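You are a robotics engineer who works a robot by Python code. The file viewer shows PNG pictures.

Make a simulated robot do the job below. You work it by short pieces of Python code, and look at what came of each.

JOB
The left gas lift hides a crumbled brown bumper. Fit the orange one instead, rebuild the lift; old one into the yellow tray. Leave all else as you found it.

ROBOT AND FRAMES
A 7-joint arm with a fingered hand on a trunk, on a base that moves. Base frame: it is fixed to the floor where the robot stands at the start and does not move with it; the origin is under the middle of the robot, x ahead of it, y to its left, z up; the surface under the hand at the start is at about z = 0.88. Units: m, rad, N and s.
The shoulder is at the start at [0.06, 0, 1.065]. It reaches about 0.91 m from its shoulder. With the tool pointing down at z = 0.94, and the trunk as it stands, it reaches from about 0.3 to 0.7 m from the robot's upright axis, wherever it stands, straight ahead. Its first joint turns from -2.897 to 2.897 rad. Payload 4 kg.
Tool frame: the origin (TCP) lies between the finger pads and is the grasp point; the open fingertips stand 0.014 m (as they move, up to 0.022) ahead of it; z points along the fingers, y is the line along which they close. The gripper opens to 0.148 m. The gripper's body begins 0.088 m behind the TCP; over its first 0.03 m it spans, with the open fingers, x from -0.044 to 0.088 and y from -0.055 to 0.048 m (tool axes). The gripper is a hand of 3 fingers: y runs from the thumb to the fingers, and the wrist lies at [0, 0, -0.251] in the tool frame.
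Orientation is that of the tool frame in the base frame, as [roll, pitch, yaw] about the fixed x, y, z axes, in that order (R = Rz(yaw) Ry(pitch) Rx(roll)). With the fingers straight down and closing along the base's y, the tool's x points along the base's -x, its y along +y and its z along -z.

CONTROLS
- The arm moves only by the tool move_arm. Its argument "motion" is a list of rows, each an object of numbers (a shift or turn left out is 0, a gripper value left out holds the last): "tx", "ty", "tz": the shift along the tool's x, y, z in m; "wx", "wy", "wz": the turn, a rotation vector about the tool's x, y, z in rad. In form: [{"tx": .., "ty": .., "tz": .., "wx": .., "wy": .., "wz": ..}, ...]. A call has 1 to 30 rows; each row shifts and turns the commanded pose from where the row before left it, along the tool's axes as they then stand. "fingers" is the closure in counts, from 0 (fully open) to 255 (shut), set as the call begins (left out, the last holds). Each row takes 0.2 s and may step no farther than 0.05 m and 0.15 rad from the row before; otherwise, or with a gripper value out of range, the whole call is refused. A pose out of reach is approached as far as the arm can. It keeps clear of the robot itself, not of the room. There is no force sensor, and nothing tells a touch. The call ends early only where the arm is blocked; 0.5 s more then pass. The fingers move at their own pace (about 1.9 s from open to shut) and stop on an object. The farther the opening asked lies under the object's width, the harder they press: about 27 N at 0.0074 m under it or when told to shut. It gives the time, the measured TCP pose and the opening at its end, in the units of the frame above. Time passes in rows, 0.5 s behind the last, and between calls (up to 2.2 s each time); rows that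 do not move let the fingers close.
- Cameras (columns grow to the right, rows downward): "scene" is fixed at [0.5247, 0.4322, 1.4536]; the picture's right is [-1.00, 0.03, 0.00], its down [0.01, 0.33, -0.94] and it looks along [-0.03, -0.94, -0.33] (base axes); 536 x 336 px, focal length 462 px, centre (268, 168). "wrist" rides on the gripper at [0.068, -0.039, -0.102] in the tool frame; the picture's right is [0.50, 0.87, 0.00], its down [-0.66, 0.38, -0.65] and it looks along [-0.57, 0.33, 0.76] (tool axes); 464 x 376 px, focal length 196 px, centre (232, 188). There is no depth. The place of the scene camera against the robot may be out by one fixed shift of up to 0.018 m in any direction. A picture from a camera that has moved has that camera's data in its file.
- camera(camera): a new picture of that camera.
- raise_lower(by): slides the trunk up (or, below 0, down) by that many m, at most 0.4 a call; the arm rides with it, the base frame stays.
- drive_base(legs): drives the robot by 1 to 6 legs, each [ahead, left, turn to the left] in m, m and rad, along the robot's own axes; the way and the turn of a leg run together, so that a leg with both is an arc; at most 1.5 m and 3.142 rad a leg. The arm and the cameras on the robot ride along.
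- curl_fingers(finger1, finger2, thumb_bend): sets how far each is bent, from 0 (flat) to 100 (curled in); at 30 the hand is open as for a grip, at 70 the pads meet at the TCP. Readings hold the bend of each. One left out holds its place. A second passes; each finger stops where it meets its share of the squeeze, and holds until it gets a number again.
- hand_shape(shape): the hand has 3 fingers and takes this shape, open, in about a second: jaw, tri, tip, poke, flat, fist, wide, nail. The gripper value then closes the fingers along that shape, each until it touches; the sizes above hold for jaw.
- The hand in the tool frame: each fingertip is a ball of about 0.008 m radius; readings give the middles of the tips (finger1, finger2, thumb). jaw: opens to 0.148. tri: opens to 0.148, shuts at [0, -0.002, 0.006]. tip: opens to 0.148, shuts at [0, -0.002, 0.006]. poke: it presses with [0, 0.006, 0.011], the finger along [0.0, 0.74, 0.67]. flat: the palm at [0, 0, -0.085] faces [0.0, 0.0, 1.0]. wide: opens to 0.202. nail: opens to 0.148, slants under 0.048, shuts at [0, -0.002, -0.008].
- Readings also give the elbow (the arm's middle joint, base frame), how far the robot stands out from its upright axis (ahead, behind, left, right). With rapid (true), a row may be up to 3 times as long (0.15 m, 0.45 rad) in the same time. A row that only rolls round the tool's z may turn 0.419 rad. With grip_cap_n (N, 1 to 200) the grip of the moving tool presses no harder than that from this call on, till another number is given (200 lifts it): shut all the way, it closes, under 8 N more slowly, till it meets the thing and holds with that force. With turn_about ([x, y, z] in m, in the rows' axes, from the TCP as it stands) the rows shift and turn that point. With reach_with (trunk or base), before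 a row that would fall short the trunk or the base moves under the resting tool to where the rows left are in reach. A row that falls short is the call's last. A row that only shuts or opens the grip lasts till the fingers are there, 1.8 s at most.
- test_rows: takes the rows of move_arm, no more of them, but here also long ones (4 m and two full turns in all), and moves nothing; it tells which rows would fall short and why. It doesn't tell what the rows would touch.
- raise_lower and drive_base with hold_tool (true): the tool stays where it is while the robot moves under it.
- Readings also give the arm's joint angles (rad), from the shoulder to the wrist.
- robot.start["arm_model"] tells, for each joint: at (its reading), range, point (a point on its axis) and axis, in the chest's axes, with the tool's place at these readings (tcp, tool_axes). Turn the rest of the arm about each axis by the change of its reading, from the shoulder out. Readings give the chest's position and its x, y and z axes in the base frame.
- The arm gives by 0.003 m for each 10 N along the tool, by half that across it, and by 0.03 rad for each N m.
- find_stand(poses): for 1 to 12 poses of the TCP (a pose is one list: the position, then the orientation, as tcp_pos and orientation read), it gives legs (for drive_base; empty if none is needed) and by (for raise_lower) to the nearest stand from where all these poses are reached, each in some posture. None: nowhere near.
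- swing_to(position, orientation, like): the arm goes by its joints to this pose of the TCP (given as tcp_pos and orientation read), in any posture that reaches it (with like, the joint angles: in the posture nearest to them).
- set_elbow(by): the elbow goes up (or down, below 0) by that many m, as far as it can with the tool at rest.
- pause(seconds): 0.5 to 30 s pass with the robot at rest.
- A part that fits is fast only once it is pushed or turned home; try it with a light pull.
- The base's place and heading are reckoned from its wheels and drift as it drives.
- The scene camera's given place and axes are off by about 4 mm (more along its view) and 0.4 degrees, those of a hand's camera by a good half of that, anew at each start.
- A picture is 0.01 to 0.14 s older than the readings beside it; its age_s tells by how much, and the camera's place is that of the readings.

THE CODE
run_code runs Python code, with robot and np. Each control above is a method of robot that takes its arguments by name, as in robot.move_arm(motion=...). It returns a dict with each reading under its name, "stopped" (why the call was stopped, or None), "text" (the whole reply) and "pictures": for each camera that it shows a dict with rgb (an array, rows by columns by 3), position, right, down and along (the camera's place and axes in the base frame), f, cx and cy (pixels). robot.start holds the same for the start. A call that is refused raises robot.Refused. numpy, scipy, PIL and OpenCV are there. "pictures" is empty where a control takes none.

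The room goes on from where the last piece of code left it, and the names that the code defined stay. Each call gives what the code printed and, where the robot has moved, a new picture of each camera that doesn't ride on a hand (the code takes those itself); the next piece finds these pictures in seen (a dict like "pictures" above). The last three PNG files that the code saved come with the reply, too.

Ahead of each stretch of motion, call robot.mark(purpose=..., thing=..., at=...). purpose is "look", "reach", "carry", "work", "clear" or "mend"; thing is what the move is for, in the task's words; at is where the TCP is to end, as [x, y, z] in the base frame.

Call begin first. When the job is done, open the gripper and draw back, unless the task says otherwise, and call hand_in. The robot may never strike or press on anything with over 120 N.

Request:
begin()

```text
The code runs in /workdir/runs/start0.
clock: 0.0
tcp_pos: [0.4193, -0.1752, 1.1915]
orientation: [-3.141, 0.0, -3.141]
grip_width: 0.1481
shape: jaw
bend: [30.0, 30.0, 30.0]
fingertips: [[0.071, 0.0409, 0.0065], [-0.0705, 0.0416, 0.0062], [-0.0001, -0.0819, 0.0054]]
joint angles: [0.515, 0.124, 0.068, 1.412, -0.009, 1.606, -2.018]
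elbow: [0.1278, -0.0374, 1.394]
trunk travel left (down, up): [-0.5, 0.09]
robot x, y, heading: [0.0012, 0.0015, -0.001]
stands out: [0.502, 0.285, 0.316, 0.266]
chest position: [-0.0004, 0.0007, 1.0655]
chest axes: [[1.0, 0.0, 0.0], [0.0, 1.0, 0.0], [0.0, 0.0, 1.0]]
at 0 s; pictures: scene
```

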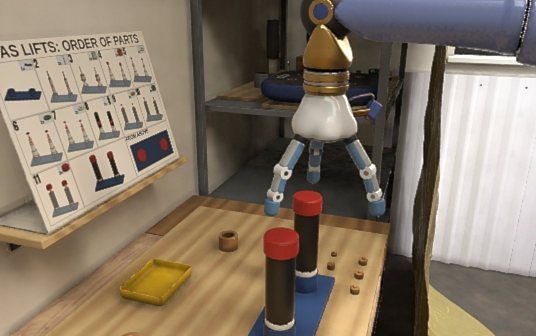

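```python
from PIL import Image
import json
print(robot.start.keys())
print(robot.start['text'])
print(robot.start['arm_model'])
def save(p,name,s=3,crop=None):
    im=Image.fromarray(p['rgb'].astype(np.uint8))
    if crop: im=im.crop(crop)
    im=im.resize((int(im.width*s),int(im.height*s)),Image.LANCZOS); im.save(name)
r=robot.camera(camera='scene'); ps=r['pictures']['scene']
r=robot.camera(camera='wrist'); pw=r['pictures']['wrist']
for p in (ps,pw): print({k:v for k,v in p.items() if k!='rgb'})
save(ps,'s.png',3); save(pw,'w.png',3); save(ps,'c.png',6,(0,20,200,250))
```

```text
dict_keys(['stopped', 'text', 'clock', 'tcp_pos', 'orientation', 'grip_width', 'shape', 'bend', 'fingertips', 'joint angles', 'elbow', 'trunk travel left (down, up)', 'robot x, y, heading', 'stands out', 'chest position', 'chest axes', 'pictures', 'arm_model'])
clock: 0.0
tcp_pos: [0.4193, -0.1752, 1.1915]
orientation: [-3.141, 0.0, -3.141]
grip_width: 0.1481
shape: jaw
bend: [30.0, 30.0, 30.0]
fingertips: [[0.071, 0.0409, 0.0065], [-0.0705, 0.0416, 0.0062], [-0.0001, -0.0819, 0.0054]]
joint angles: [0.515, 0.124, 0.068, 1.412, -0.009, 1.606, -2.018]
elbow: [0.1278, -0.0374, 1.394]
trunk travel left (down, up): [-0.5, 0.09]
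robot x, y, heading: [0.0012, 0.0015, -0.001]
stands out: [0.502, 0.285, 0.316, 0.266]
chest position: [-0.0004, 0.0007, 1.0655]
chest axes: [[1.0, 0.0, 0.0], [0.0, 1.0, 0.0], [0.0, 0.0, 1.0]]
{'at': [0.51435, 0.12392, 0.06842, 1.41162, -0.00838, 1.6064, -2.01743], 'range': [[-2.86234, 2.86234], [-1.46608, 2.05949], [-2.56563, 2.56563], [0.03491, 2.56563], [-2.86234, 2.86234], [-2.00713, 2.00713], [-3.00197, 3.00197]], 'point': [[0.06, 0.0, -0.1617], [0.06, 0.0, 0.0002], [0.0708, -0.0062, 0.1004], [0.1289, -0.0361, 0.3297], [0.2209, -0.0805, 0.3699], [0.4191, -0.1754, 0.3777], [0.4191, -0.1754, 0.3077]], 'axis': [[0.0, 0.0, -1.0], [0.4919, 0.8706, 0.0], [0.1076, -0.0608, 0.9923], [0.4317, 0.902, 0.0085], [0.9013, -0.4317, 0.0355], [0.432, 0.9019, 0.0001], [0.0, 0.0001, -1.0]], 'slides': [False, False, False, False, False, False, False], 'tcp': [0.4191, -0.1754, 0.127], 'tool_axes': [[-1.0, 0.0001, 0.0], [0.0001, 1.0, 0.0001], [0.0, 0.0001, -1.0]]}
{'position': array([0.5247, 0.4322, 1.4536]), 'right': array([-0.9996,  0.0285,  0.    ]), 'down': array([ 0.0094,  0.3277, -0.9447]), 'along': array([-0.0269, -0.9443, -0.3279]), 'f': 461.6, 'cx': 268.0, 'cy': 168.0, 'age_s': 0.095}
{'position': array([ 0.3515, -0.2134,  1.2952]), 'right': array([-0.5   ,  0.8661,  0.0011]), 'down': array([0.6558, 0.3778, 0.6535]), 'along': array([ 0.5656,  0.3274, -0.7569]), 'f': 195.6, 'cx': 232.0, 'cy': 188.0, 'age_s': 0.089}
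at 0 s; pictures: s.png, w.png, c.png
```

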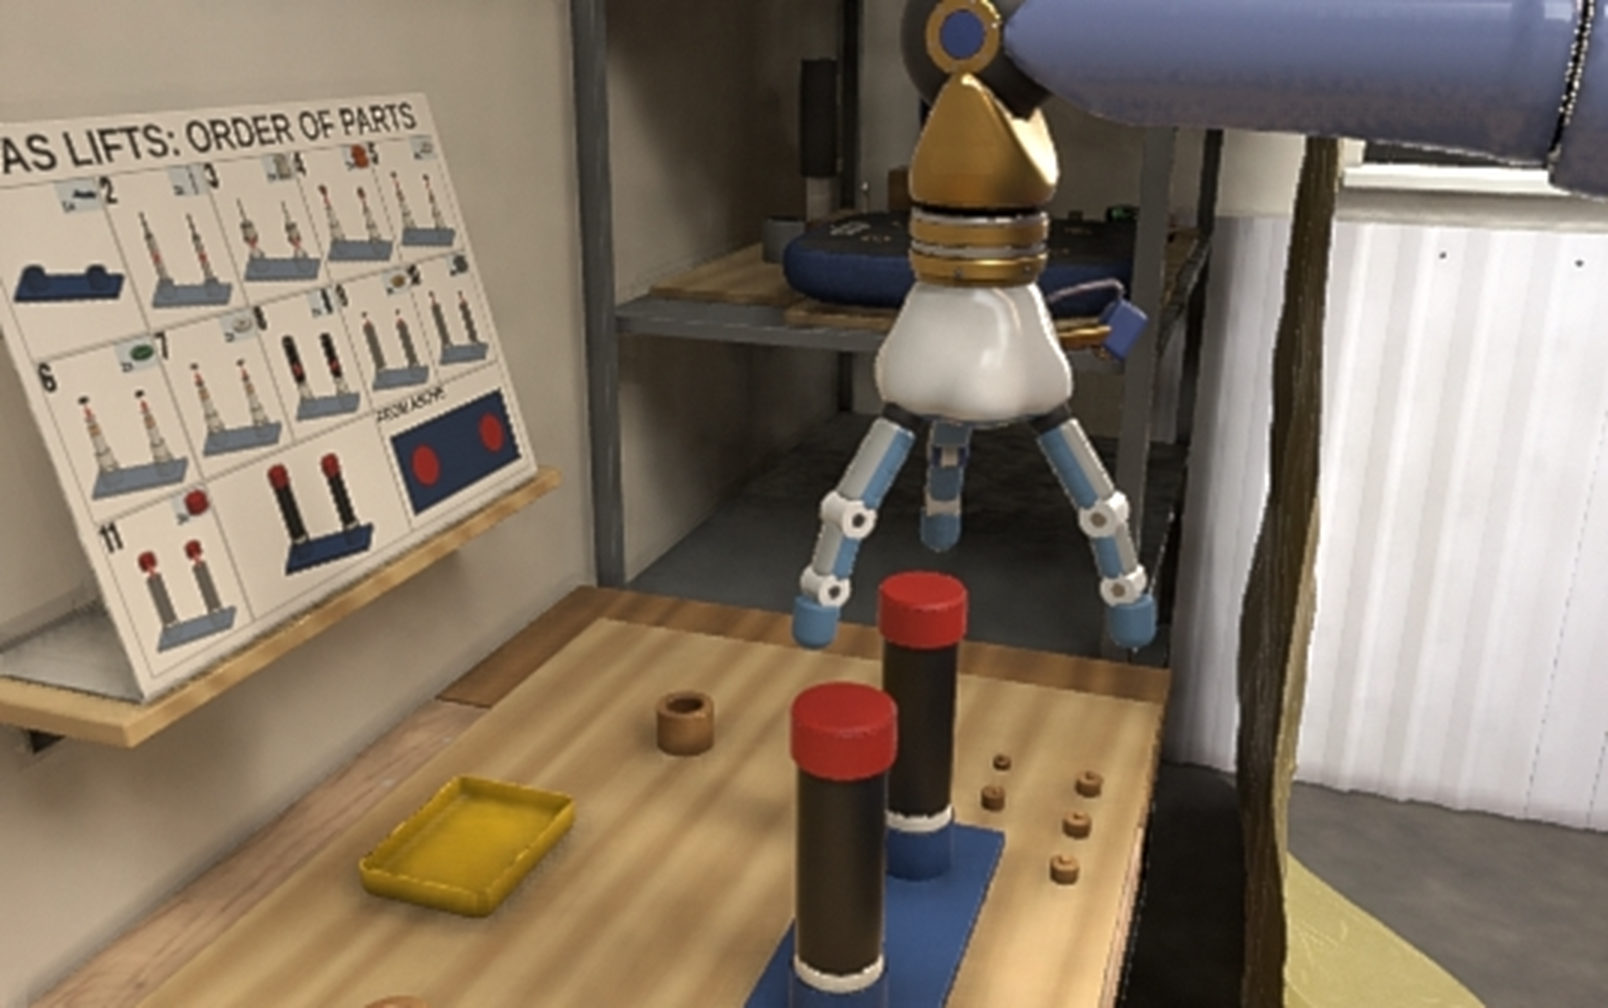

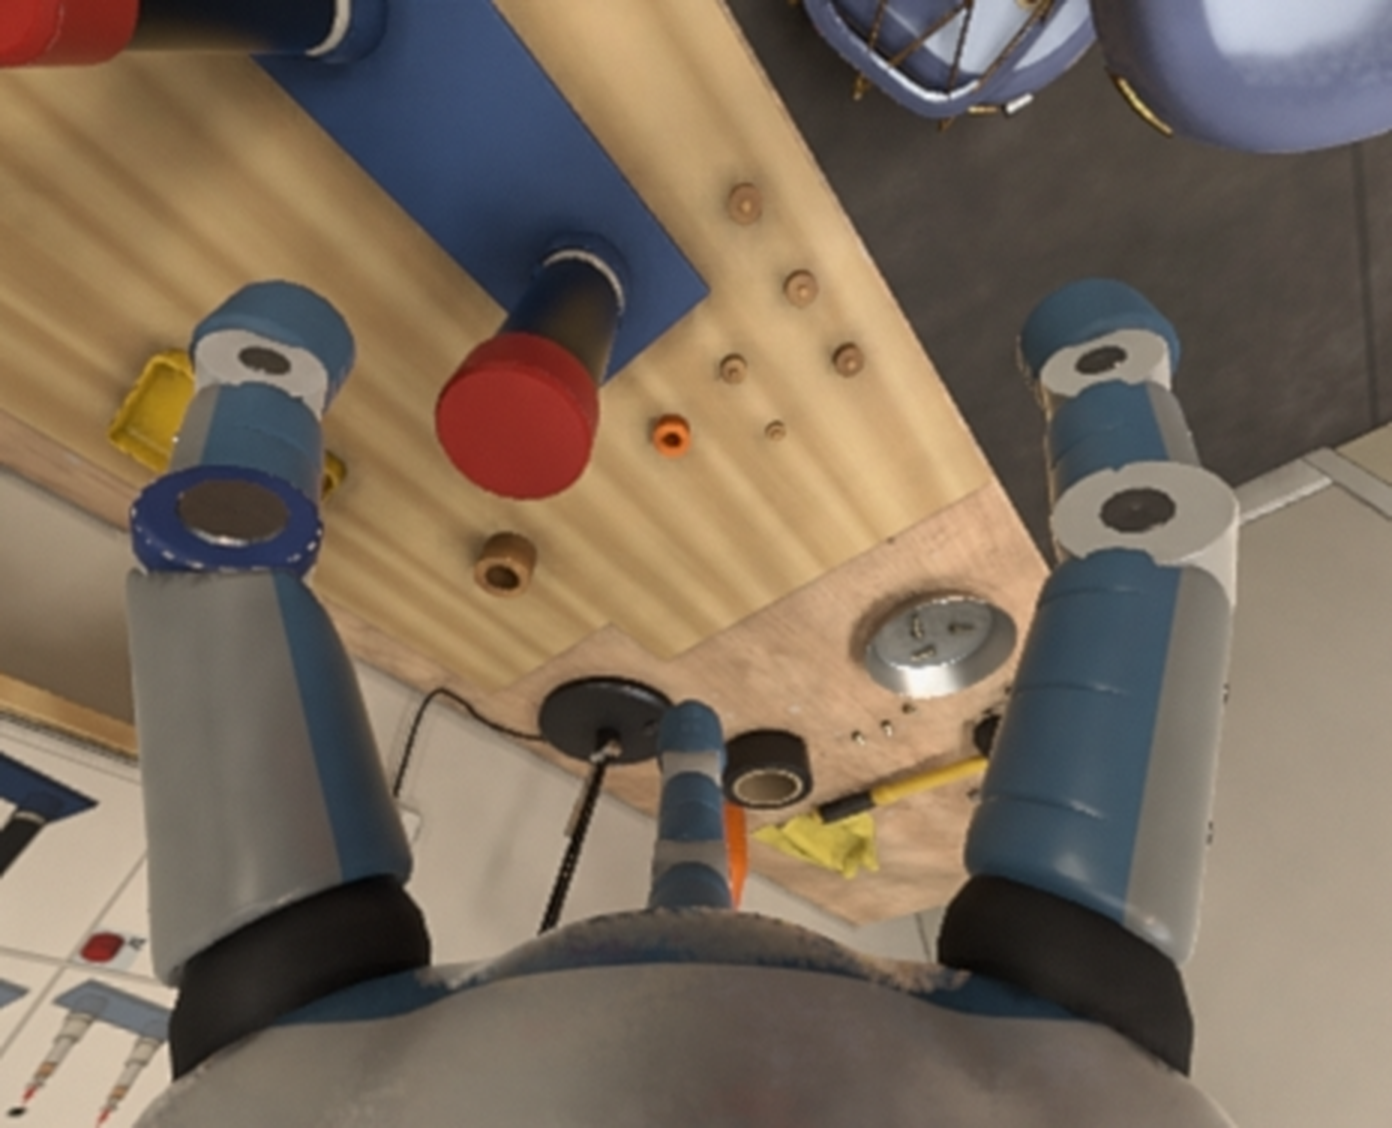

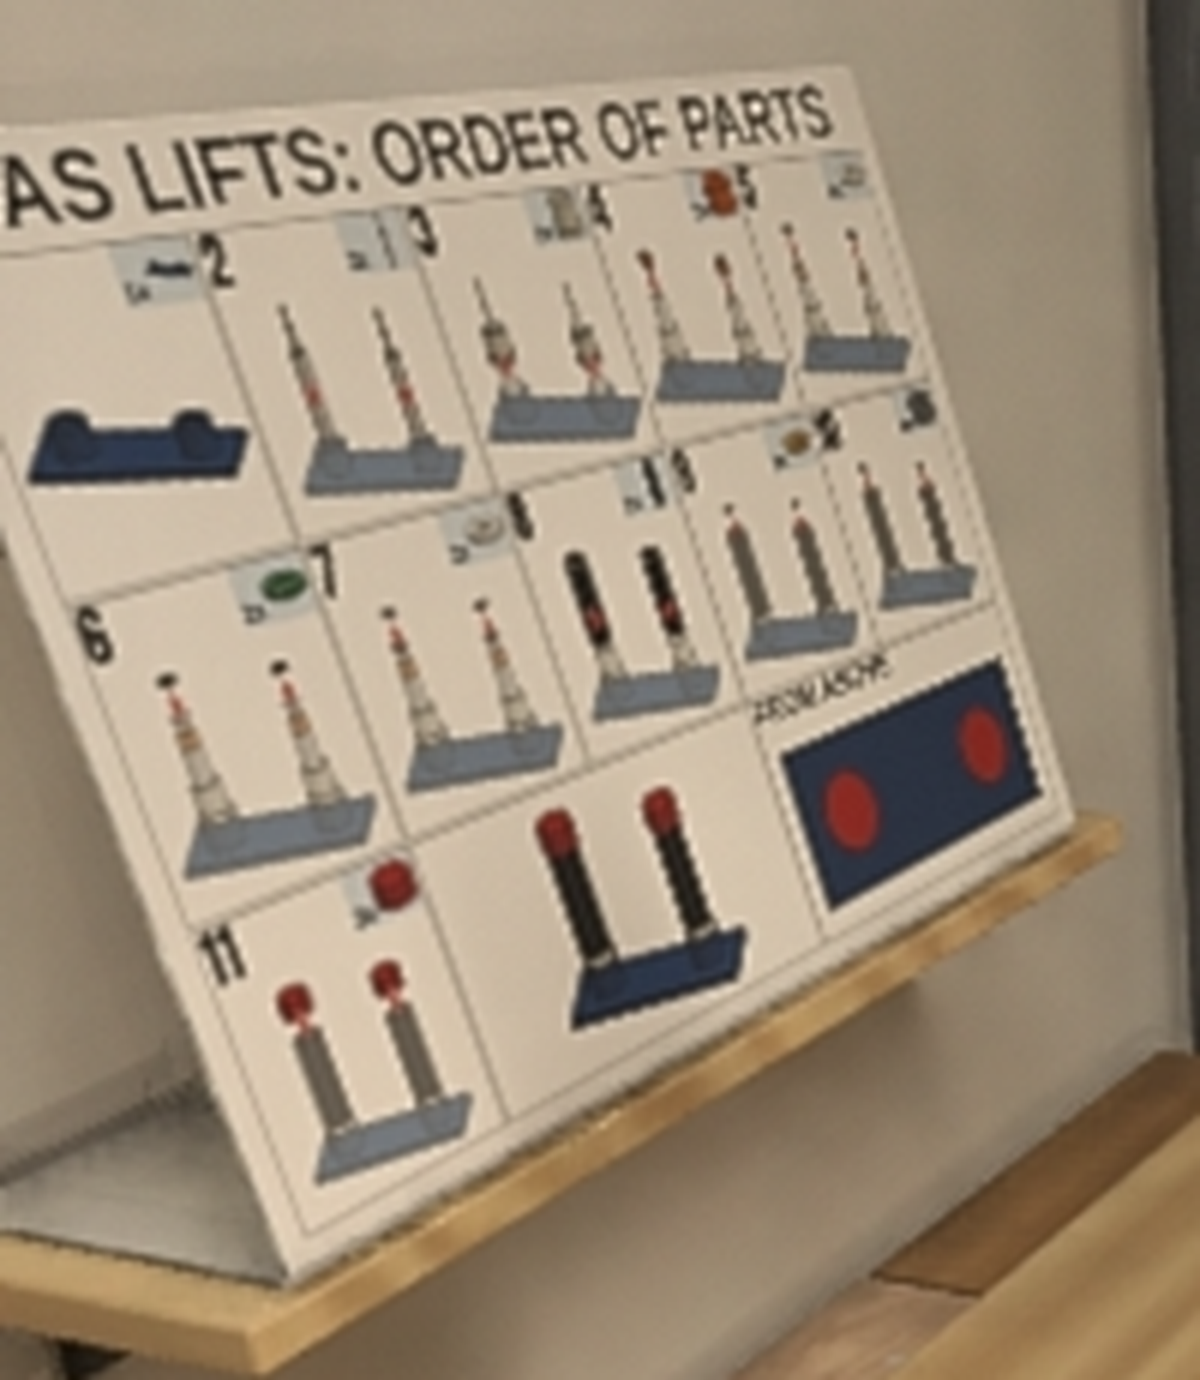

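```python
import cv2
from scipy.spatial.transform import Rotation as Rot
from scipy.optimize import least_squares
np.set_printoptions(precision=4,suppress=True)
def grab(cam,n=6):
    ims=[]
    for i in range(n):
        r=robot.camera(camera=cam); p=r['pictures'][cam]; ims.append(p['rgb'].astype(float))
    p=dict(p); p['rgb']=np.mean(ims,0); p['r']={k:v for k,v in r.items() if k!='pictures'}
    p['sd']=np.std(ims,0).mean()
    return p
def ray(p,u,v):
    d=p['along']+p['right']*(u-p['cx'])/p['f']+p['down']*(v-p['cy'])/p['f']; return d/np.linalg.norm(d)
def atz(p,u,v,z):
    d=ray(p,u,v); return p['position']+d*(z-p['position'][2])/d[2]
def proj(p,X):
    X=np.asarray(X,float)-p['position']; z=X@p['along']
    return np.stack([p['cx']+p['f']*(X@p['right'])/z,p['cy']+p['f']*(X@p['down'])/z],-1)
def tri(obs):
    A=np.zeros((3,3));b=np.zeros(3)
    for p,u,v in obs:
        d=ray(p,u,v);M=np.eye(3)-np.outer(d,d);A+=M;b+=M@p['position']
    X=np.linalg.solve(A,b); return X,[proj(p,X)-np.array([u,v]) for p,u,v in obs]
def zoom(p,name,box,s,curves=(),gain=1,gamma=1,grid=10):
    x0,y0,x1,y1=box
    im=np.clip(255*(np.clip(p['rgb']*gain,0,255)/255)**gamma,0,255).astype(np.uint8)
    im=Image.fromarray(im).crop(box).resize(((x1-x0)*s,(y1-y0)*s),Image.BICUBIC)
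    a=np.array(im)
    for c in curves:
        q=((np.asarray(c)-[x0,y0])*s)
        for pt in q.reshape(-1,2):
            if np.all(np.abs(pt)<1e4): cv2.circle(a,(int(pt[0]),int(pt[1])),1,(0,255,0),-1)
    if grid:
        for x in range((x0//grid+1)*grid,x1,grid):
            cv2.line(a,((x-x0)*s,0),((x-x0)*s,8),(255,255,0),1); cv2.putText(a,str(x),((x-x0)*s-12,20),0,0.4,(255,255,0),1)
        for y in range((y0//grid+1)*grid,y1,grid):
            cv2.line(a,(0,(y-y0)*s),(8,(y-y0)*s),(255,255,0),1); cv2.putText(a,str(y),(10,(y-y0)*s+4),0,0.4,(255,255,0),1)
    Image.fromarray(a).save(name)
S0=grab('scene',12); W0=grab('wrist',12)
print(S0['sd'],W0['sd'],W0['r']['clock'])
src=np.float32([[-28,46],[142,31],[179,157],[48,233]])
dst=np.float32([[0,0],[1500,0],[1500,1100],[0,1100]])
H=cv2.getPerspectiveTransform(src,dst)
a=cv2.warpPerspective(S0['rgb'].astype(np.float32),H,(1500,1100),flags=cv2.INTER_LANCZOS4)
Image.fromarray(np.clip(a,0,255).astype(np.uint8)).save('c.png')
zoom(S0,'s.png',(230,180,400,336),7)
zoom(W0,'w.png',(130,40,310,210),7)
```

```text
Traceback (most recent call last):
  File "code2", line 41, in <module>
    print(S0['sd'],W0['sd'],W0['r']['clock'])
                            ~~~~~~~^^^^^^^^^
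KeyError: 'clock'
at 0 s; pictures: none, as the robot has not moved
```

```python
print(S0['sd'],W0['sd'],W0['r'])
src=np.float32([[-28,46],[142,31],[179,157],[48,233]])
dst=np.float32([[0,0],[1500,0],[1500,1100],[0,1100]])
H=cv2.getPerspectiveTransform(src,dst)
a=cv2.warpPerspective(S0['rgb'].astype(np.float32),H,(1500,1100),flags=cv2.INTER_LANCZOS4)
Image.fromarray(np.clip(a,0,255).astype(np.uint8)).save('c.png')
zoom(S0,'s.png',(230,180,400,336),7)
zoom(W0,'w.png',(130,40,310,210),7)
```

```text
0.7333122138078286 3.6187683569528954 {'stopped': None, 'text': 'taken', 'taken': ''}
at 0 s; pictures: c.png, s.png, w.png
```

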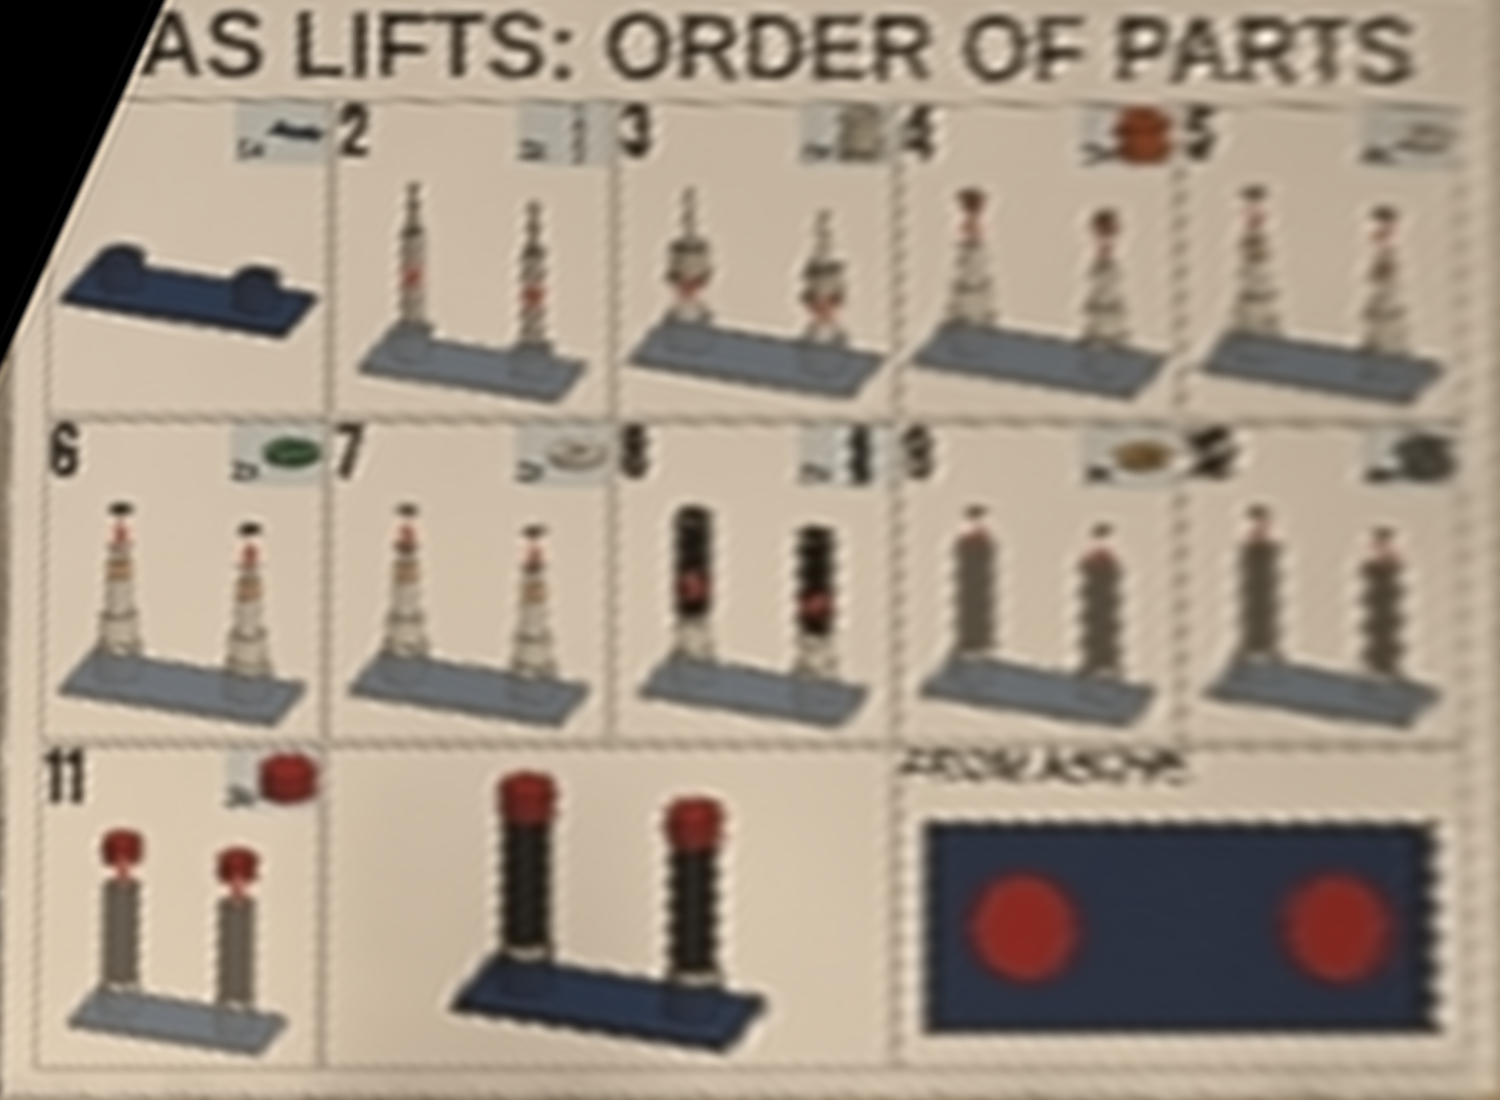

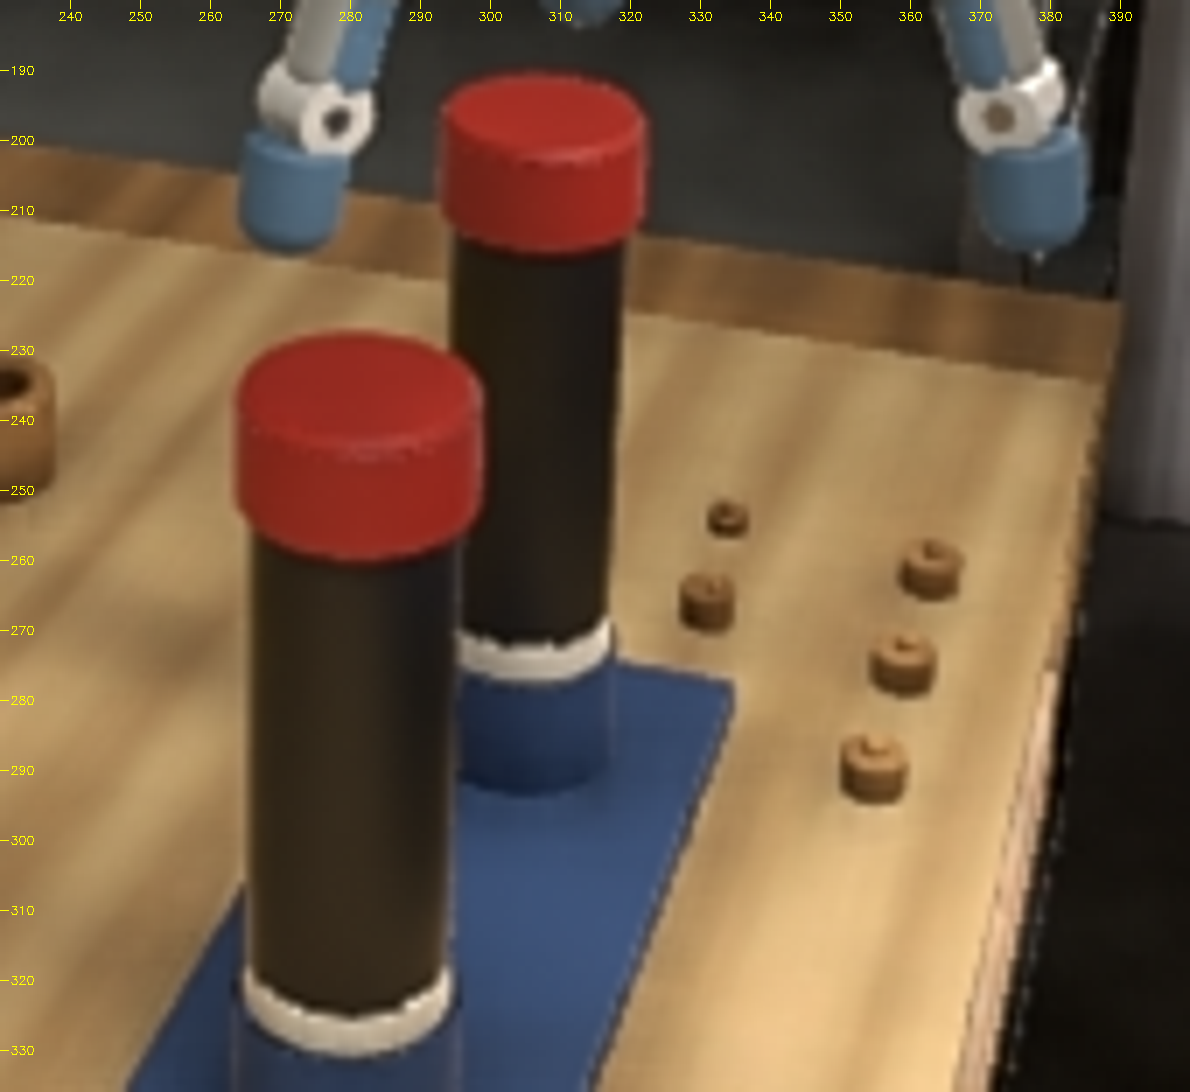

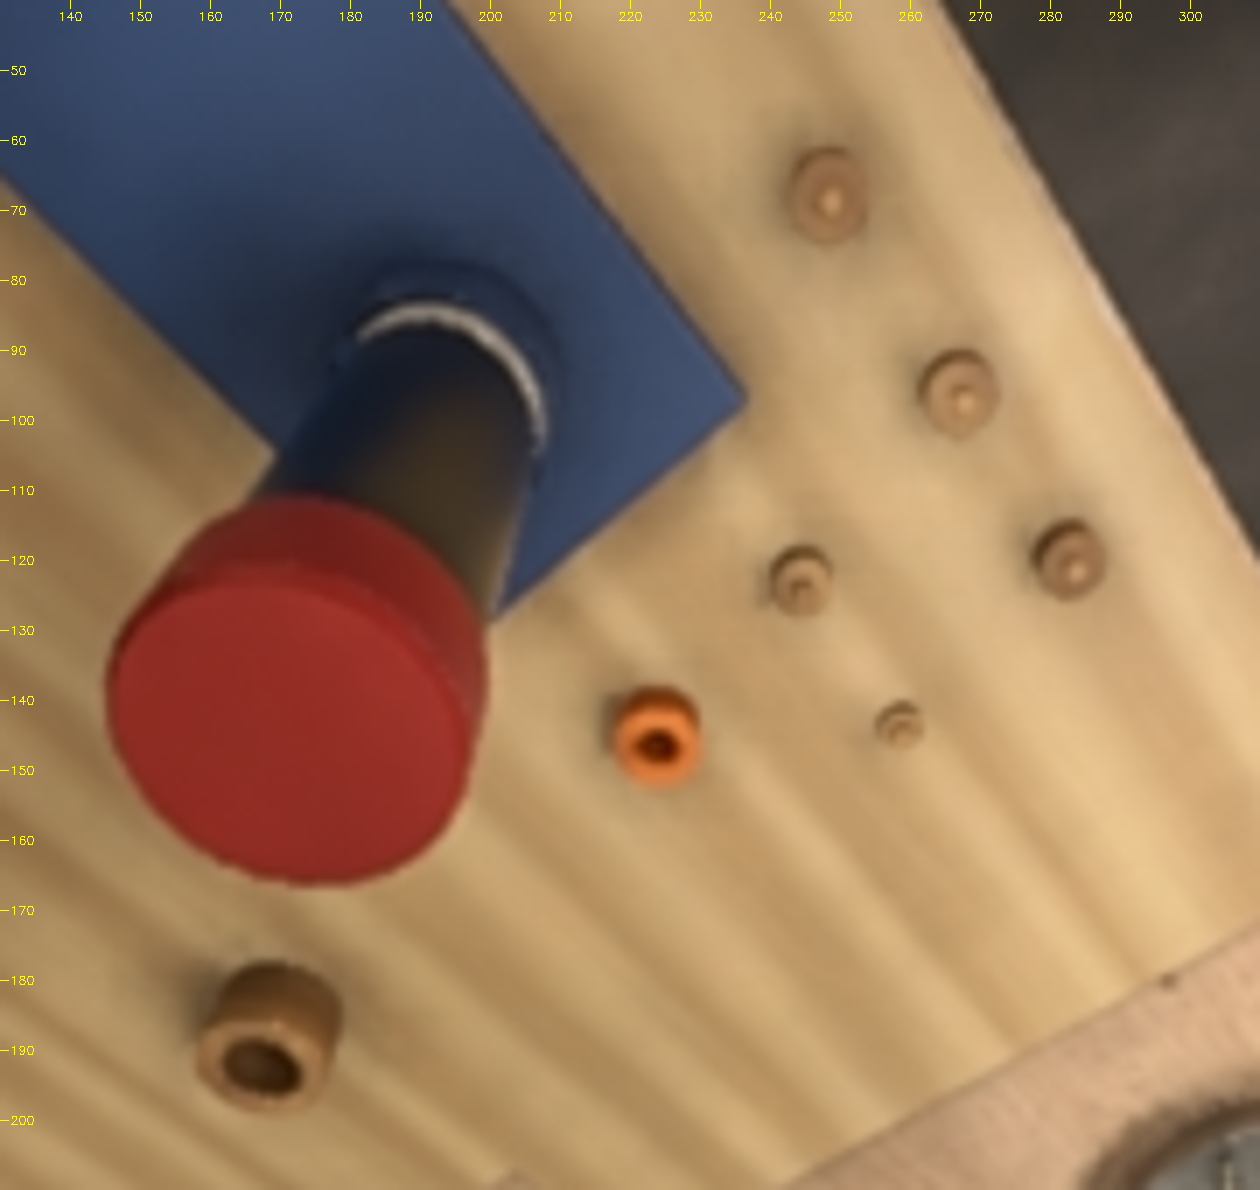

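```python
st=robot.start
def RR(o): return Rot.from_euler('xyz',o).as_matrix()
R0=RR(st['orientation']);P0=np.array(st['tcp_pos'])
for t in st['fingertips']:
    X=P0+R0@np.array(t); print(X,proj(S0,X),proj(W0,X))
print('cap',tri([(S0,281.3,236.3),(W0,171.2,143.0)]))
print('white ring',tri([(S0,279.8,319.5),(W0,192.5,99.0)]))
for z in (0.87,0.88,0.89):
  print(z)
  for n,uv in dict(p1=(248.5,68.5),p2=(267,96.5),p3=(282.7,120.5),p4=(244.3,123.3),p5=(258.3,143.8),orange=(223.8,146.3),cup=(167.5,192),c1=(236.8,97),c2=(201,128.5)).items(): print(n,atz(W0,*uv,z))
  for n,uv in dict(p1=(354.7,291),p2=(359,275.5),p3=(363,262.5),p4=(331,267),p5=(334,255),cup=(228.5,246),t1=(121,297),t2=(161,305),t3=(191,272),t4=(153,264),c=(335,278)).items(): print(n,atz(S0,*uv,z))
zoom(S0,'s.png',(100,200,260,336),7)
zoom(W0,'w.png',(0,0,232,210),5)
```

```text
[ 0.3483 -0.1343  1.185 ] [385.7916 216.8599] [359.3088 107.4227]
[ 0.4898 -0.1336  1.1853] [281.9156 218.19  ] [231.8844 239.1117]
[ 0.4194 -0.2571  1.1861] [321.2701 184.0546] [100.0671 108.7518]
cap (array([ 0.4787, -0.2219,  1.1065]), [array([3.9353, 2.9308]), array([-4.9084,  5.2108])])
white ring (array([ 0.4793, -0.222 ,  0.9504]), [array([3.9277, 1.9324]), array([-2.9474,  3.3316])])
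0.87
p1 [ 0.3967 -0.151   0.87  ]
p2 [ 0.4193 -0.0911  0.87  ]
p3 [ 0.4423 -0.0309  0.87  ]
p4 [ 0.4901 -0.1011  0.87  ]
p5 [ 0.5161 -0.0449  0.87  ]
orange [ 0.5634 -0.1135  0.87  ]
cup [ 0.7767 -0.1851  0.87  ]
c1 [ 0.451  -0.1441  0.87  ]
c2 [ 0.5496 -0.1799  0.87  ]
p1 [ 0.3111 -0.4253  0.87  ]
p2 [ 0.2885 -0.4863  0.87  ]
p3 [ 0.2664 -0.5433  0.87  ]
p4 [ 0.3472 -0.525   0.87  ]
p5 [ 0.3309 -0.5811  0.87  ]
cup [ 0.5968 -0.6348  0.87  ]
t1 [ 0.8146 -0.4175  0.87  ]
t2 [ 0.7239 -0.3868  0.87  ]
t3 [ 0.6779 -0.5124  0.87  ]
t4 [ 0.7741 -0.5508  0.87  ]
c [ 0.3456 -0.4775  0.87  ]
0.88
p1 [ 0.3956 -0.1525  0.88  ]
p2 [ 0.4177 -0.094   0.88  ]
p3 [ 0.4401 -0.0352  0.88  ]
p4 [ 0.4869 -0.1038  0.88  ]
p5 [ 0.5123 -0.0488  0.88  ]
orange [ 0.5585 -0.1159  0.88  ]
cup [ 0.7667 -0.1858  0.88  ]
c1 [ 0.4486 -0.1457  0.88  ]
c2 [ 0.5449 -0.1807  0.88  ]
p1 [ 0.3148 -0.4106  0.88  ]
p2 [ 0.2925 -0.4706  0.88  ]
p3 [ 0.2709 -0.5266  0.88  ]
p4 [ 0.3503 -0.5086  0.88  ]
p5 [ 0.3342 -0.5637  0.88  ]
cup [ 0.5956 -0.6165  0.88  ]
t1 [ 0.8097 -0.4029  0.88  ]
t2 [ 0.7205 -0.3728  0.88  ]
t3 [ 0.6753 -0.4962  0.88  ]
t4 [ 0.7698 -0.534   0.88  ]
c [ 0.3486 -0.4619  0.88  ]
0.89
p1 [ 0.3945 -0.1539  0.89  ]
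p2 [ 0.4161 -0.0968  0.89  ]
p3 [ 0.438  -0.0395  0.89  ]
p4 [ 0.4836 -0.1064  0.89  ]
p5 [ 0.5084 -0.0528  0.89  ]
orange [ 0.5535 -0.1182  0.89  ]
cup [ 0.7567 -0.1864  0.89  ]
c1 [ 0.4463 -0.1474  0.89  ]
c2 [ 0.5403 -0.1815  0.89  ]
p1 [ 0.3184 -0.3959  0.89  ]
p2 [ 0.2966 -0.4549  0.89  ]
p3 [ 0.2753 -0.5098  0.89  ]
p4 [ 0.3533 -0.4922  0.89  ]
p5 [ 0.3375 -0.5464  0.89  ]
cup [ 0.5943 -0.5982  0.89  ]
t1 [ 0.8047 -0.3884  0.89  ]
t2 [ 0.7171 -0.3587  0.89  ]
t3 [ 0.6727 -0.48    0.89  ]
t4 [ 0.7656 -0.5171  0.89  ]
c [ 0.3517 -0.4464  0.89  ]
at 0 s; pictures: s.png, w.png
```

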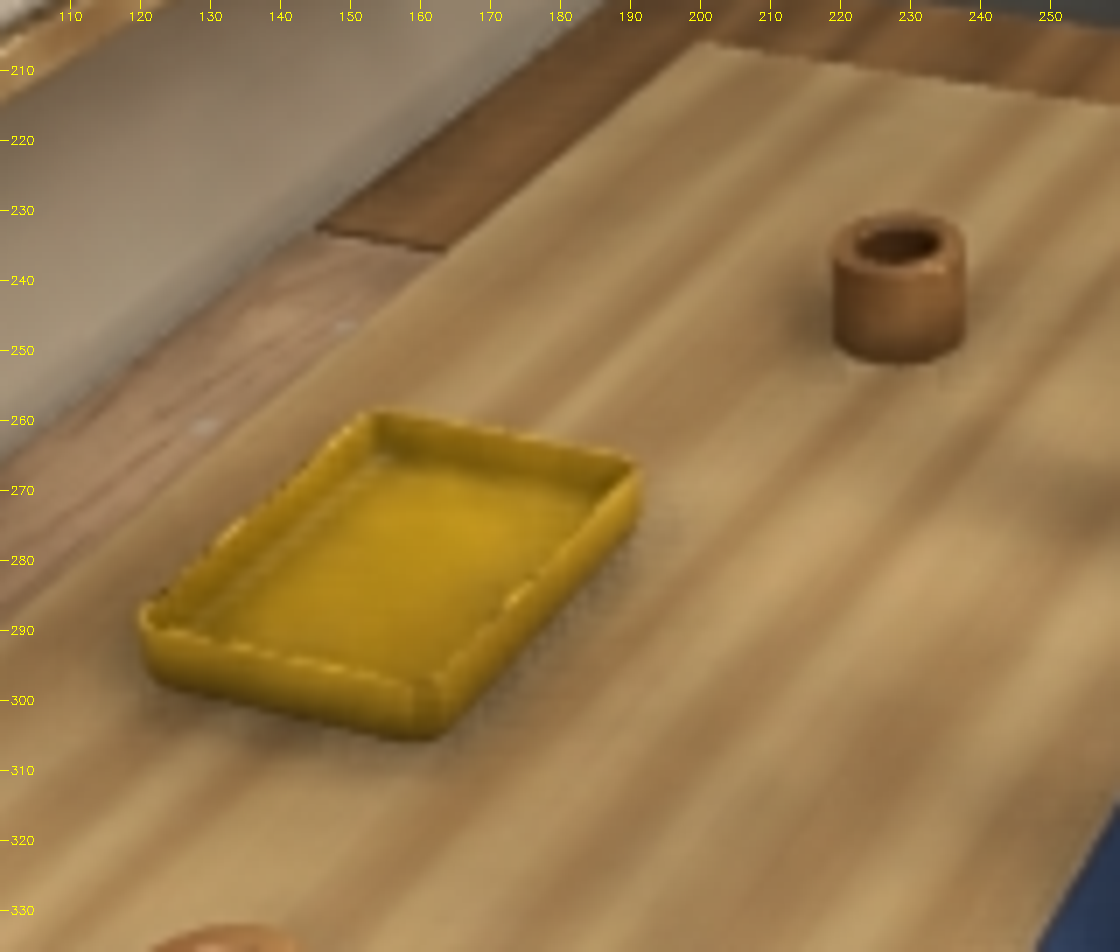

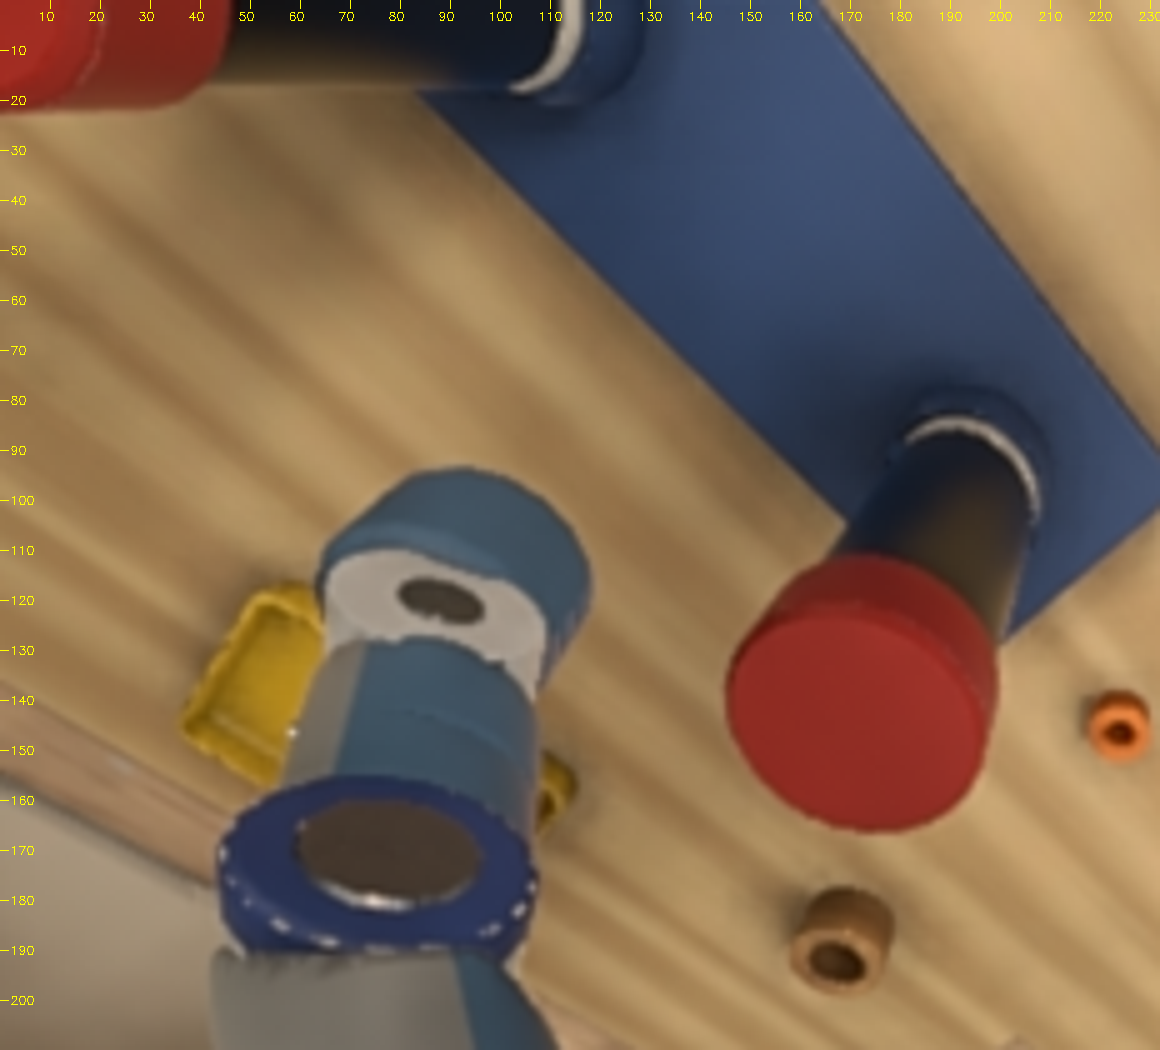

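```python
tips=[P0+R0@np.array(t) for t in st['fingertips']]
obs=np.array([(377.6,209.0),(271.6,209.6),(313.0,176.8)])
def shifted(p,d,w=(0,0,0)):
    q=dict(p); q['position']=p['position']+np.asarray(d); Rw=Rot.from_rotvec(w).as_matrix()
    for k in ('right','down','along'): q[k]=Rw@p[k]
    return q
res=least_squares(lambda d:np.r_[(proj(shifted(S0,d),np.array(tips))-obs).ravel(),d/0.012],[0,0,0]); print(res.x,res.fun)
dS=res.x; Sc=shifted(S0,dS)
print('cap',tri([(Sc,281.3,236.3),(W0,171.2,143.0)]))
print('white ring',tri([(Sc,279.8,319.5),(W0,192.5,99.0)]))
print('tray corner',tri([(Sc,120.5,288),(W0,115,158)]),tri([(Sc,153,259),(W0,37,144)]),tri([(Sc,191,266),(W0,54,118)]))
print('cup',tri([(Sc,132.5,338),(W0,167.5,192)]))
print(robot.find_stand(poses=[[0.47,-0.21,1.28,np.pi,0,np.pi]]))
print(robot.find_stand(poses=[[0.72,-0.43,0.91,np.pi,0,np.pi]]))
zoom(S0,'s.png',(250,0,420,220),5)
```

```text
[-0.0136 -0.0029 -0.0136] [-0.4549 -0.2981  0.3276  0.3868  0.2973  0.0215 -1.1364 -0.2418 -1.1328]
cap (array([ 0.4723, -0.2193,  1.1016]), [array([-0.3933, -0.25  ]), array([ 0.4398, -0.4921])])
white ring (array([ 0.4732, -0.2197,  0.9451]), [array([-0.3036, -0.1122]), array([ 0.1869, -0.2289])])
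tray corner (array([ 0.7508, -0.3429,  0.9001]), [array([13.2828, 13.0209]), array([-9.5577, 11.6451])]) (array([ 0.7391, -0.476 ,  0.914 ]), [array([0.2799, 0.484 ]), array([-0.535 ,  0.3693])]) (array([ 0.6513, -0.4407,  0.9171]), [array([0.0233, 0.0846]), array([-0.0903,  0.053 ])])
cup (array([ 0.7115, -0.1897,  0.9364]), [array([0.3291, 0.4241]), array([-0.2574,  0.2563])])
{'stopped': None, 'text': 'legs: [[0.15, 0.0, 0.0]]\nby: 0.0', 'legs': [[0.15, 0.0, 0.0]], 'by': 0.0, 'pictures': {}}
{'stopped': None, 'text': 'legs: None\nby: None', 'legs': None, 'by': None, 'pictures': {}}
at 0 s; pictures: scene, s.png
```

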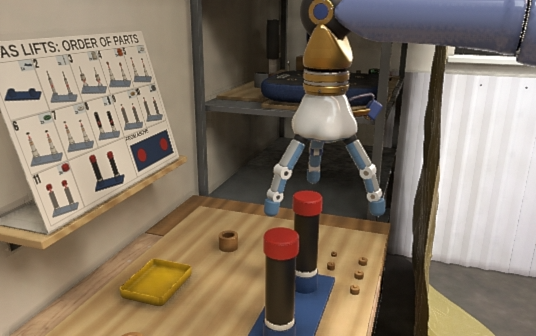

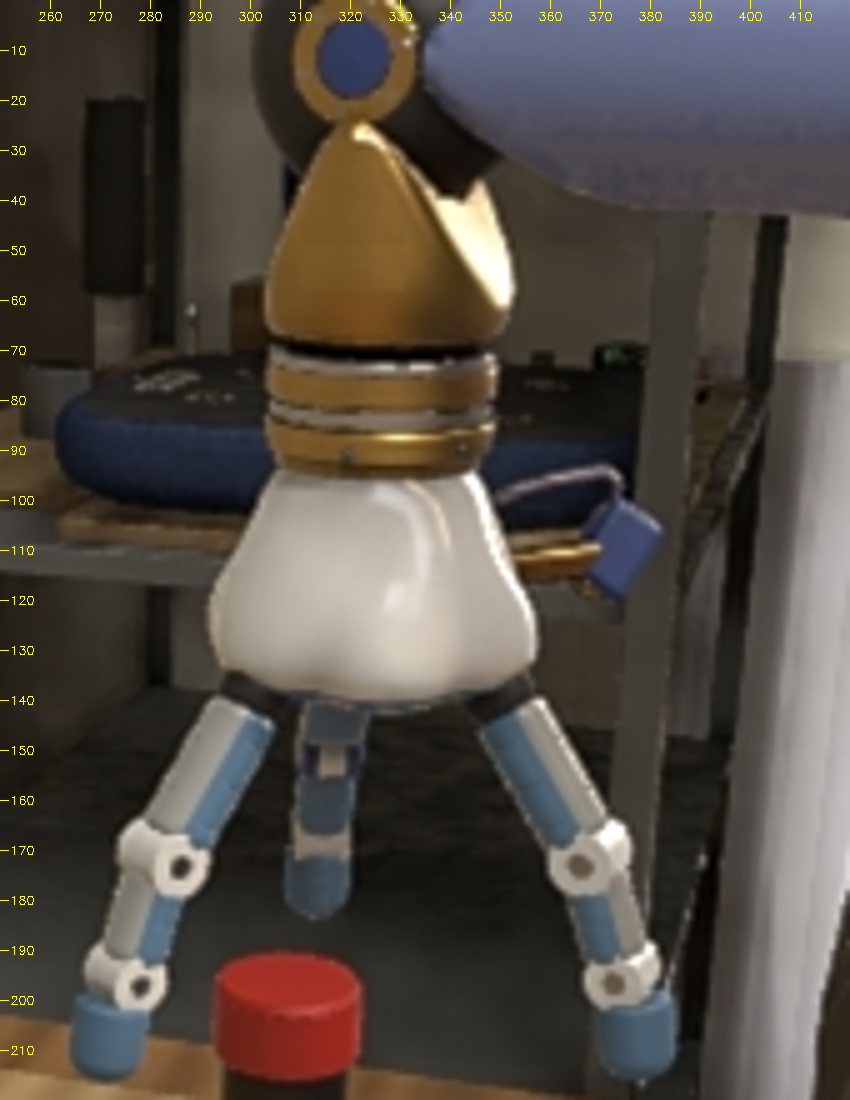

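```python
RD=RR([np.pi,0,np.pi])
CP=P0.copy(); CR=R0.copy()   # commanded pose, as I track it
def mkrows(P,R,way,step=0.035,rstep=0.12,ease=True):
    """way: list of (pos,R or None[,step]); straight pieces"""
    rows=[]
    for k,w in enumerate(way):
        P1=np.array(w[0],float); R1=R if w[1] is None else w[1]; s=w[2] if len(w)>2 else step
        rv=Rot.from_matrix(R.T@R1).as_rotvec()
        n=max(1,int(np.ceil(max(np.linalg.norm(P1-P)/s,np.linalg.norm(rv)/rstep)-1e-9)))
        d=(P1-P)/n
        for i in range(n):
            t=R.T@d; rows.append(dict(tx=float(t[0]),ty=float(t[1]),tz=float(t[2]),wx=float(rv[0]/n),wy=float(rv[1]/n),wz=float(rv[2]/n)))
            R=R@Rot.from_rotvec(rv/n).as_matrix()
        P=P1
    return rows,P,R
def tilt(az,t,yaw=0):
    ax=np.array([np.sin(az),-np.cos(az),0]); return Rot.from_rotvec(ax*t).as_matrix()@Rot.from_rotvec([0,0,yaw]).as_matrix()@RD
def test(way):
    rows,_,_=mkrows(CP,CR,way,step=1,rstep=2); print(robot.test_rows(motion=rows)['text'])
test([([0.4725,-0.2195,1.09],RD),([0.4725,-0.2195,1.24],RD)])
test([([0.4725,-0.2195,1.09],RD),([0.4725,-0.2195,1.27],RD)])
print(tilt(-0.53,0.5)[:,2])
test([([0.6,-0.3,1.15],RD),([0.70,-0.375,0.915],tilt(-0.53,0.5))])
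test([([0.6,-0.3,1.15],RD),([0.715,-0.395,0.915],tilt(-0.53,0.55))])
test([([0.6,-0.05,1.15],RD),([0.6,-0.05,0.91],RD)])
```

```text
every row is in reach
fingertips at the last pose, as now bent (base frame): [[0.401, -0.179, 1.234], [0.543, -0.179, 1.234], [0.472, -0.302, 1.234]]
every row is in reach
fingertips at the last pose, as now bent (base frame): [[0.401, -0.179, 1.264], [0.543, -0.179, 1.264], [0.472, -0.302, 1.264]]
[ 0.4137 -0.2424 -0.8776]
would fall short: row 1, 2 (row 1: joint 6 at its end (1 is at the shoulder); short by 0.051 m and 0.0 rad; another posture of the arm reaches the last pose; with reach_with the robot looks for a place from which the rows are in reach)
fingertips at the last pose, as now bent (base frame): [[0.64, -0.341, 0.871], [0.769, -0.333, 0.929], [0.698, -0.456, 0.93]]
would fall short: row 1, 2 (row 1: joint 6 at its end (1 is at the shoulder); short by 0.051 m and 0.0 rad; another posture of the arm reaches the last pose; with reach_with the robot looks for a place from which the rows are in reach)
fingertips at the last pose, as now bent (base frame): [[0.657, -0.362, 0.867], [0.783, -0.353, 0.931], [0.712, -0.476, 0.932]]
every row is in reach
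fingertips at the last pose, as now bent (base frame): [[0.529, -0.009, 0.904], [0.671, -0.009, 0.904], [0.6, -0.132, 0.904]]
at 0 s; pictures: scene
```

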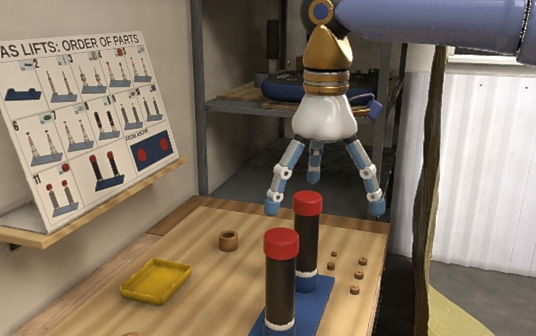

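```python
LOG=[]
def show(r):
    P=np.array(r['tcp_pos']);R=RR(r['orientation'])
    print('t',r['clock'],'stopped',r['stopped'],'tcp',P,'err',(P-CP)*1000,'rot err',Rot.from_matrix(R@CR.T).as_rotvec(),'w',r['grip_width'])
    print('   tips',r['fingertips'],'bend',r['bend'],'q',r['joint angles'],'elbow',r['elbow'],'trunk',r['trunk travel left (down, up)'],'base',r['robot x, y, heading'])
def go(way,step=0.035,rstep=0.12,hold=0,**kw):
    global CP,CR,last
    rows,P,R=mkrows(CP,CR,way,step,rstep)
    rows+= [dict(tx=0.0)]*hold
    assert len(rows)<=30,len(rows)
    r=robot.move_arm(motion=rows,**kw); CP,CR=P,R; last=r
    LOG.append((CP.copy(),CR.copy(),{k:v for k,v in r.items() if k!='pictures'}))
    show(r)
    if r['stopped']: print('!!!',r['text'])
    return r
PICS={}
def snap(name,n=8):
    s=grab('scene',max(2,n//2)); w=grab('wrist',n)
    for p in (s,w): p['CP']=CP.copy(); p['CR']=CR.copy(); p['read']={k:v for k,v in last.items() if k!='pictures'}
    PICS[name]=(s,w); return shifted(s,dS),w
robot.mark(purpose='reach',thing='red cap of the left gas lift',at=[0.4725,-0.2195,1.092])
r=robot.raise_lower(by=0.07,hold_tool=True); print(r['text'])
r=go([([0.4725,-0.2195,1.135],RD)],step=0.025,fingers=105)
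print(r['text'])
s,w=snap('precap')
save(w,'w.png',3); zoom(s,'s.png',(220,130,360,290),7)
```

```text
clock: 1.8
tcp_pos: [0.4195, -0.1752, 1.191]
orientation: [-3.141, 0.0, -3.141]
grip_width: 0.1481
shape: jaw
bend: [30.0, 30.0, 30.0]
fingertips: [[0.071, 0.0409, 0.0065], [-0.0705, 0.0416, 0.0062], [-0.0001, -0.0819, 0.0054]]
joint angles: [0.52, 0.117, 0.073, 1.639, -0.009, 1.388, -2.018]
elbow: [0.1252, -0.0342, 1.4652]
trunk travel left (down, up): [-0.57, 0.02]
robot x, y, heading: [0.0012, 0.0015, -0.001]
stands out: [0.502, 0.285, 0.316, 0.266]
chest position: [-0.0008, 0.0002, 1.134]
chest axes: [[1.0, 0.0, 0.0], [0.0, 1.0, 0.0], [0.0, 0.0, 1.0]]
t 3.0 stopped None tcp [ 0.4707 -0.2194  1.1359] err [-1.8  0.1  0.9] rot err [0.0006 0.001  0.0006] w 0.0993
   tips [[0.047, 0.027, 0.006], [-0.0475, 0.0272, 0.005], [0.0005, -0.0555, 0.0073]] bend [45.0, 45.0, 42.0] q [0.536, 0.339, 0.059, 1.513, -0.019, 1.295, -2.046] elbow [0.1856, -0.073, 1.4418] trunk [-0.57, 0.02] base [0.0012, 0.0015, -0.001]
clock: 3.0
tcp_pos: [0.4707, -0.2194, 1.1359]
orientation: [3.141, -0.001, -3.141]
grip_width: 0.0993
shape: jaw
bend: [45.0, 45.0, 42.0]
fingertips: [[0.047, 0.027, 0.006], [-0.0475, 0.0272, 0.005], [0.0005, -0.0555, 0.0073]]
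joint angles: [0.536, 0.339, 0.059, 1.513, -0.019, 1.295, -2.046]
elbow: [0.1856, -0.073, 1.4418]
joints allow a turn about the tool's z of: [5.934, -1.047]
trunk travel left (down, up): [-0.57, 0.02]
robot x, y, heading: [0.0012, 0.0015, -0.001]
stands out: [0.545, 0.285, 0.316, 0.301]
chest position: [-0.0008, 0.0002, 1.134]
chest axes: [[1.0, 0.0, 0.0], [0.0, 1.0, 0.0], [0.0, 0.0, 1.0]]
at 3 s; pictures: scene, w.png, s.png
```

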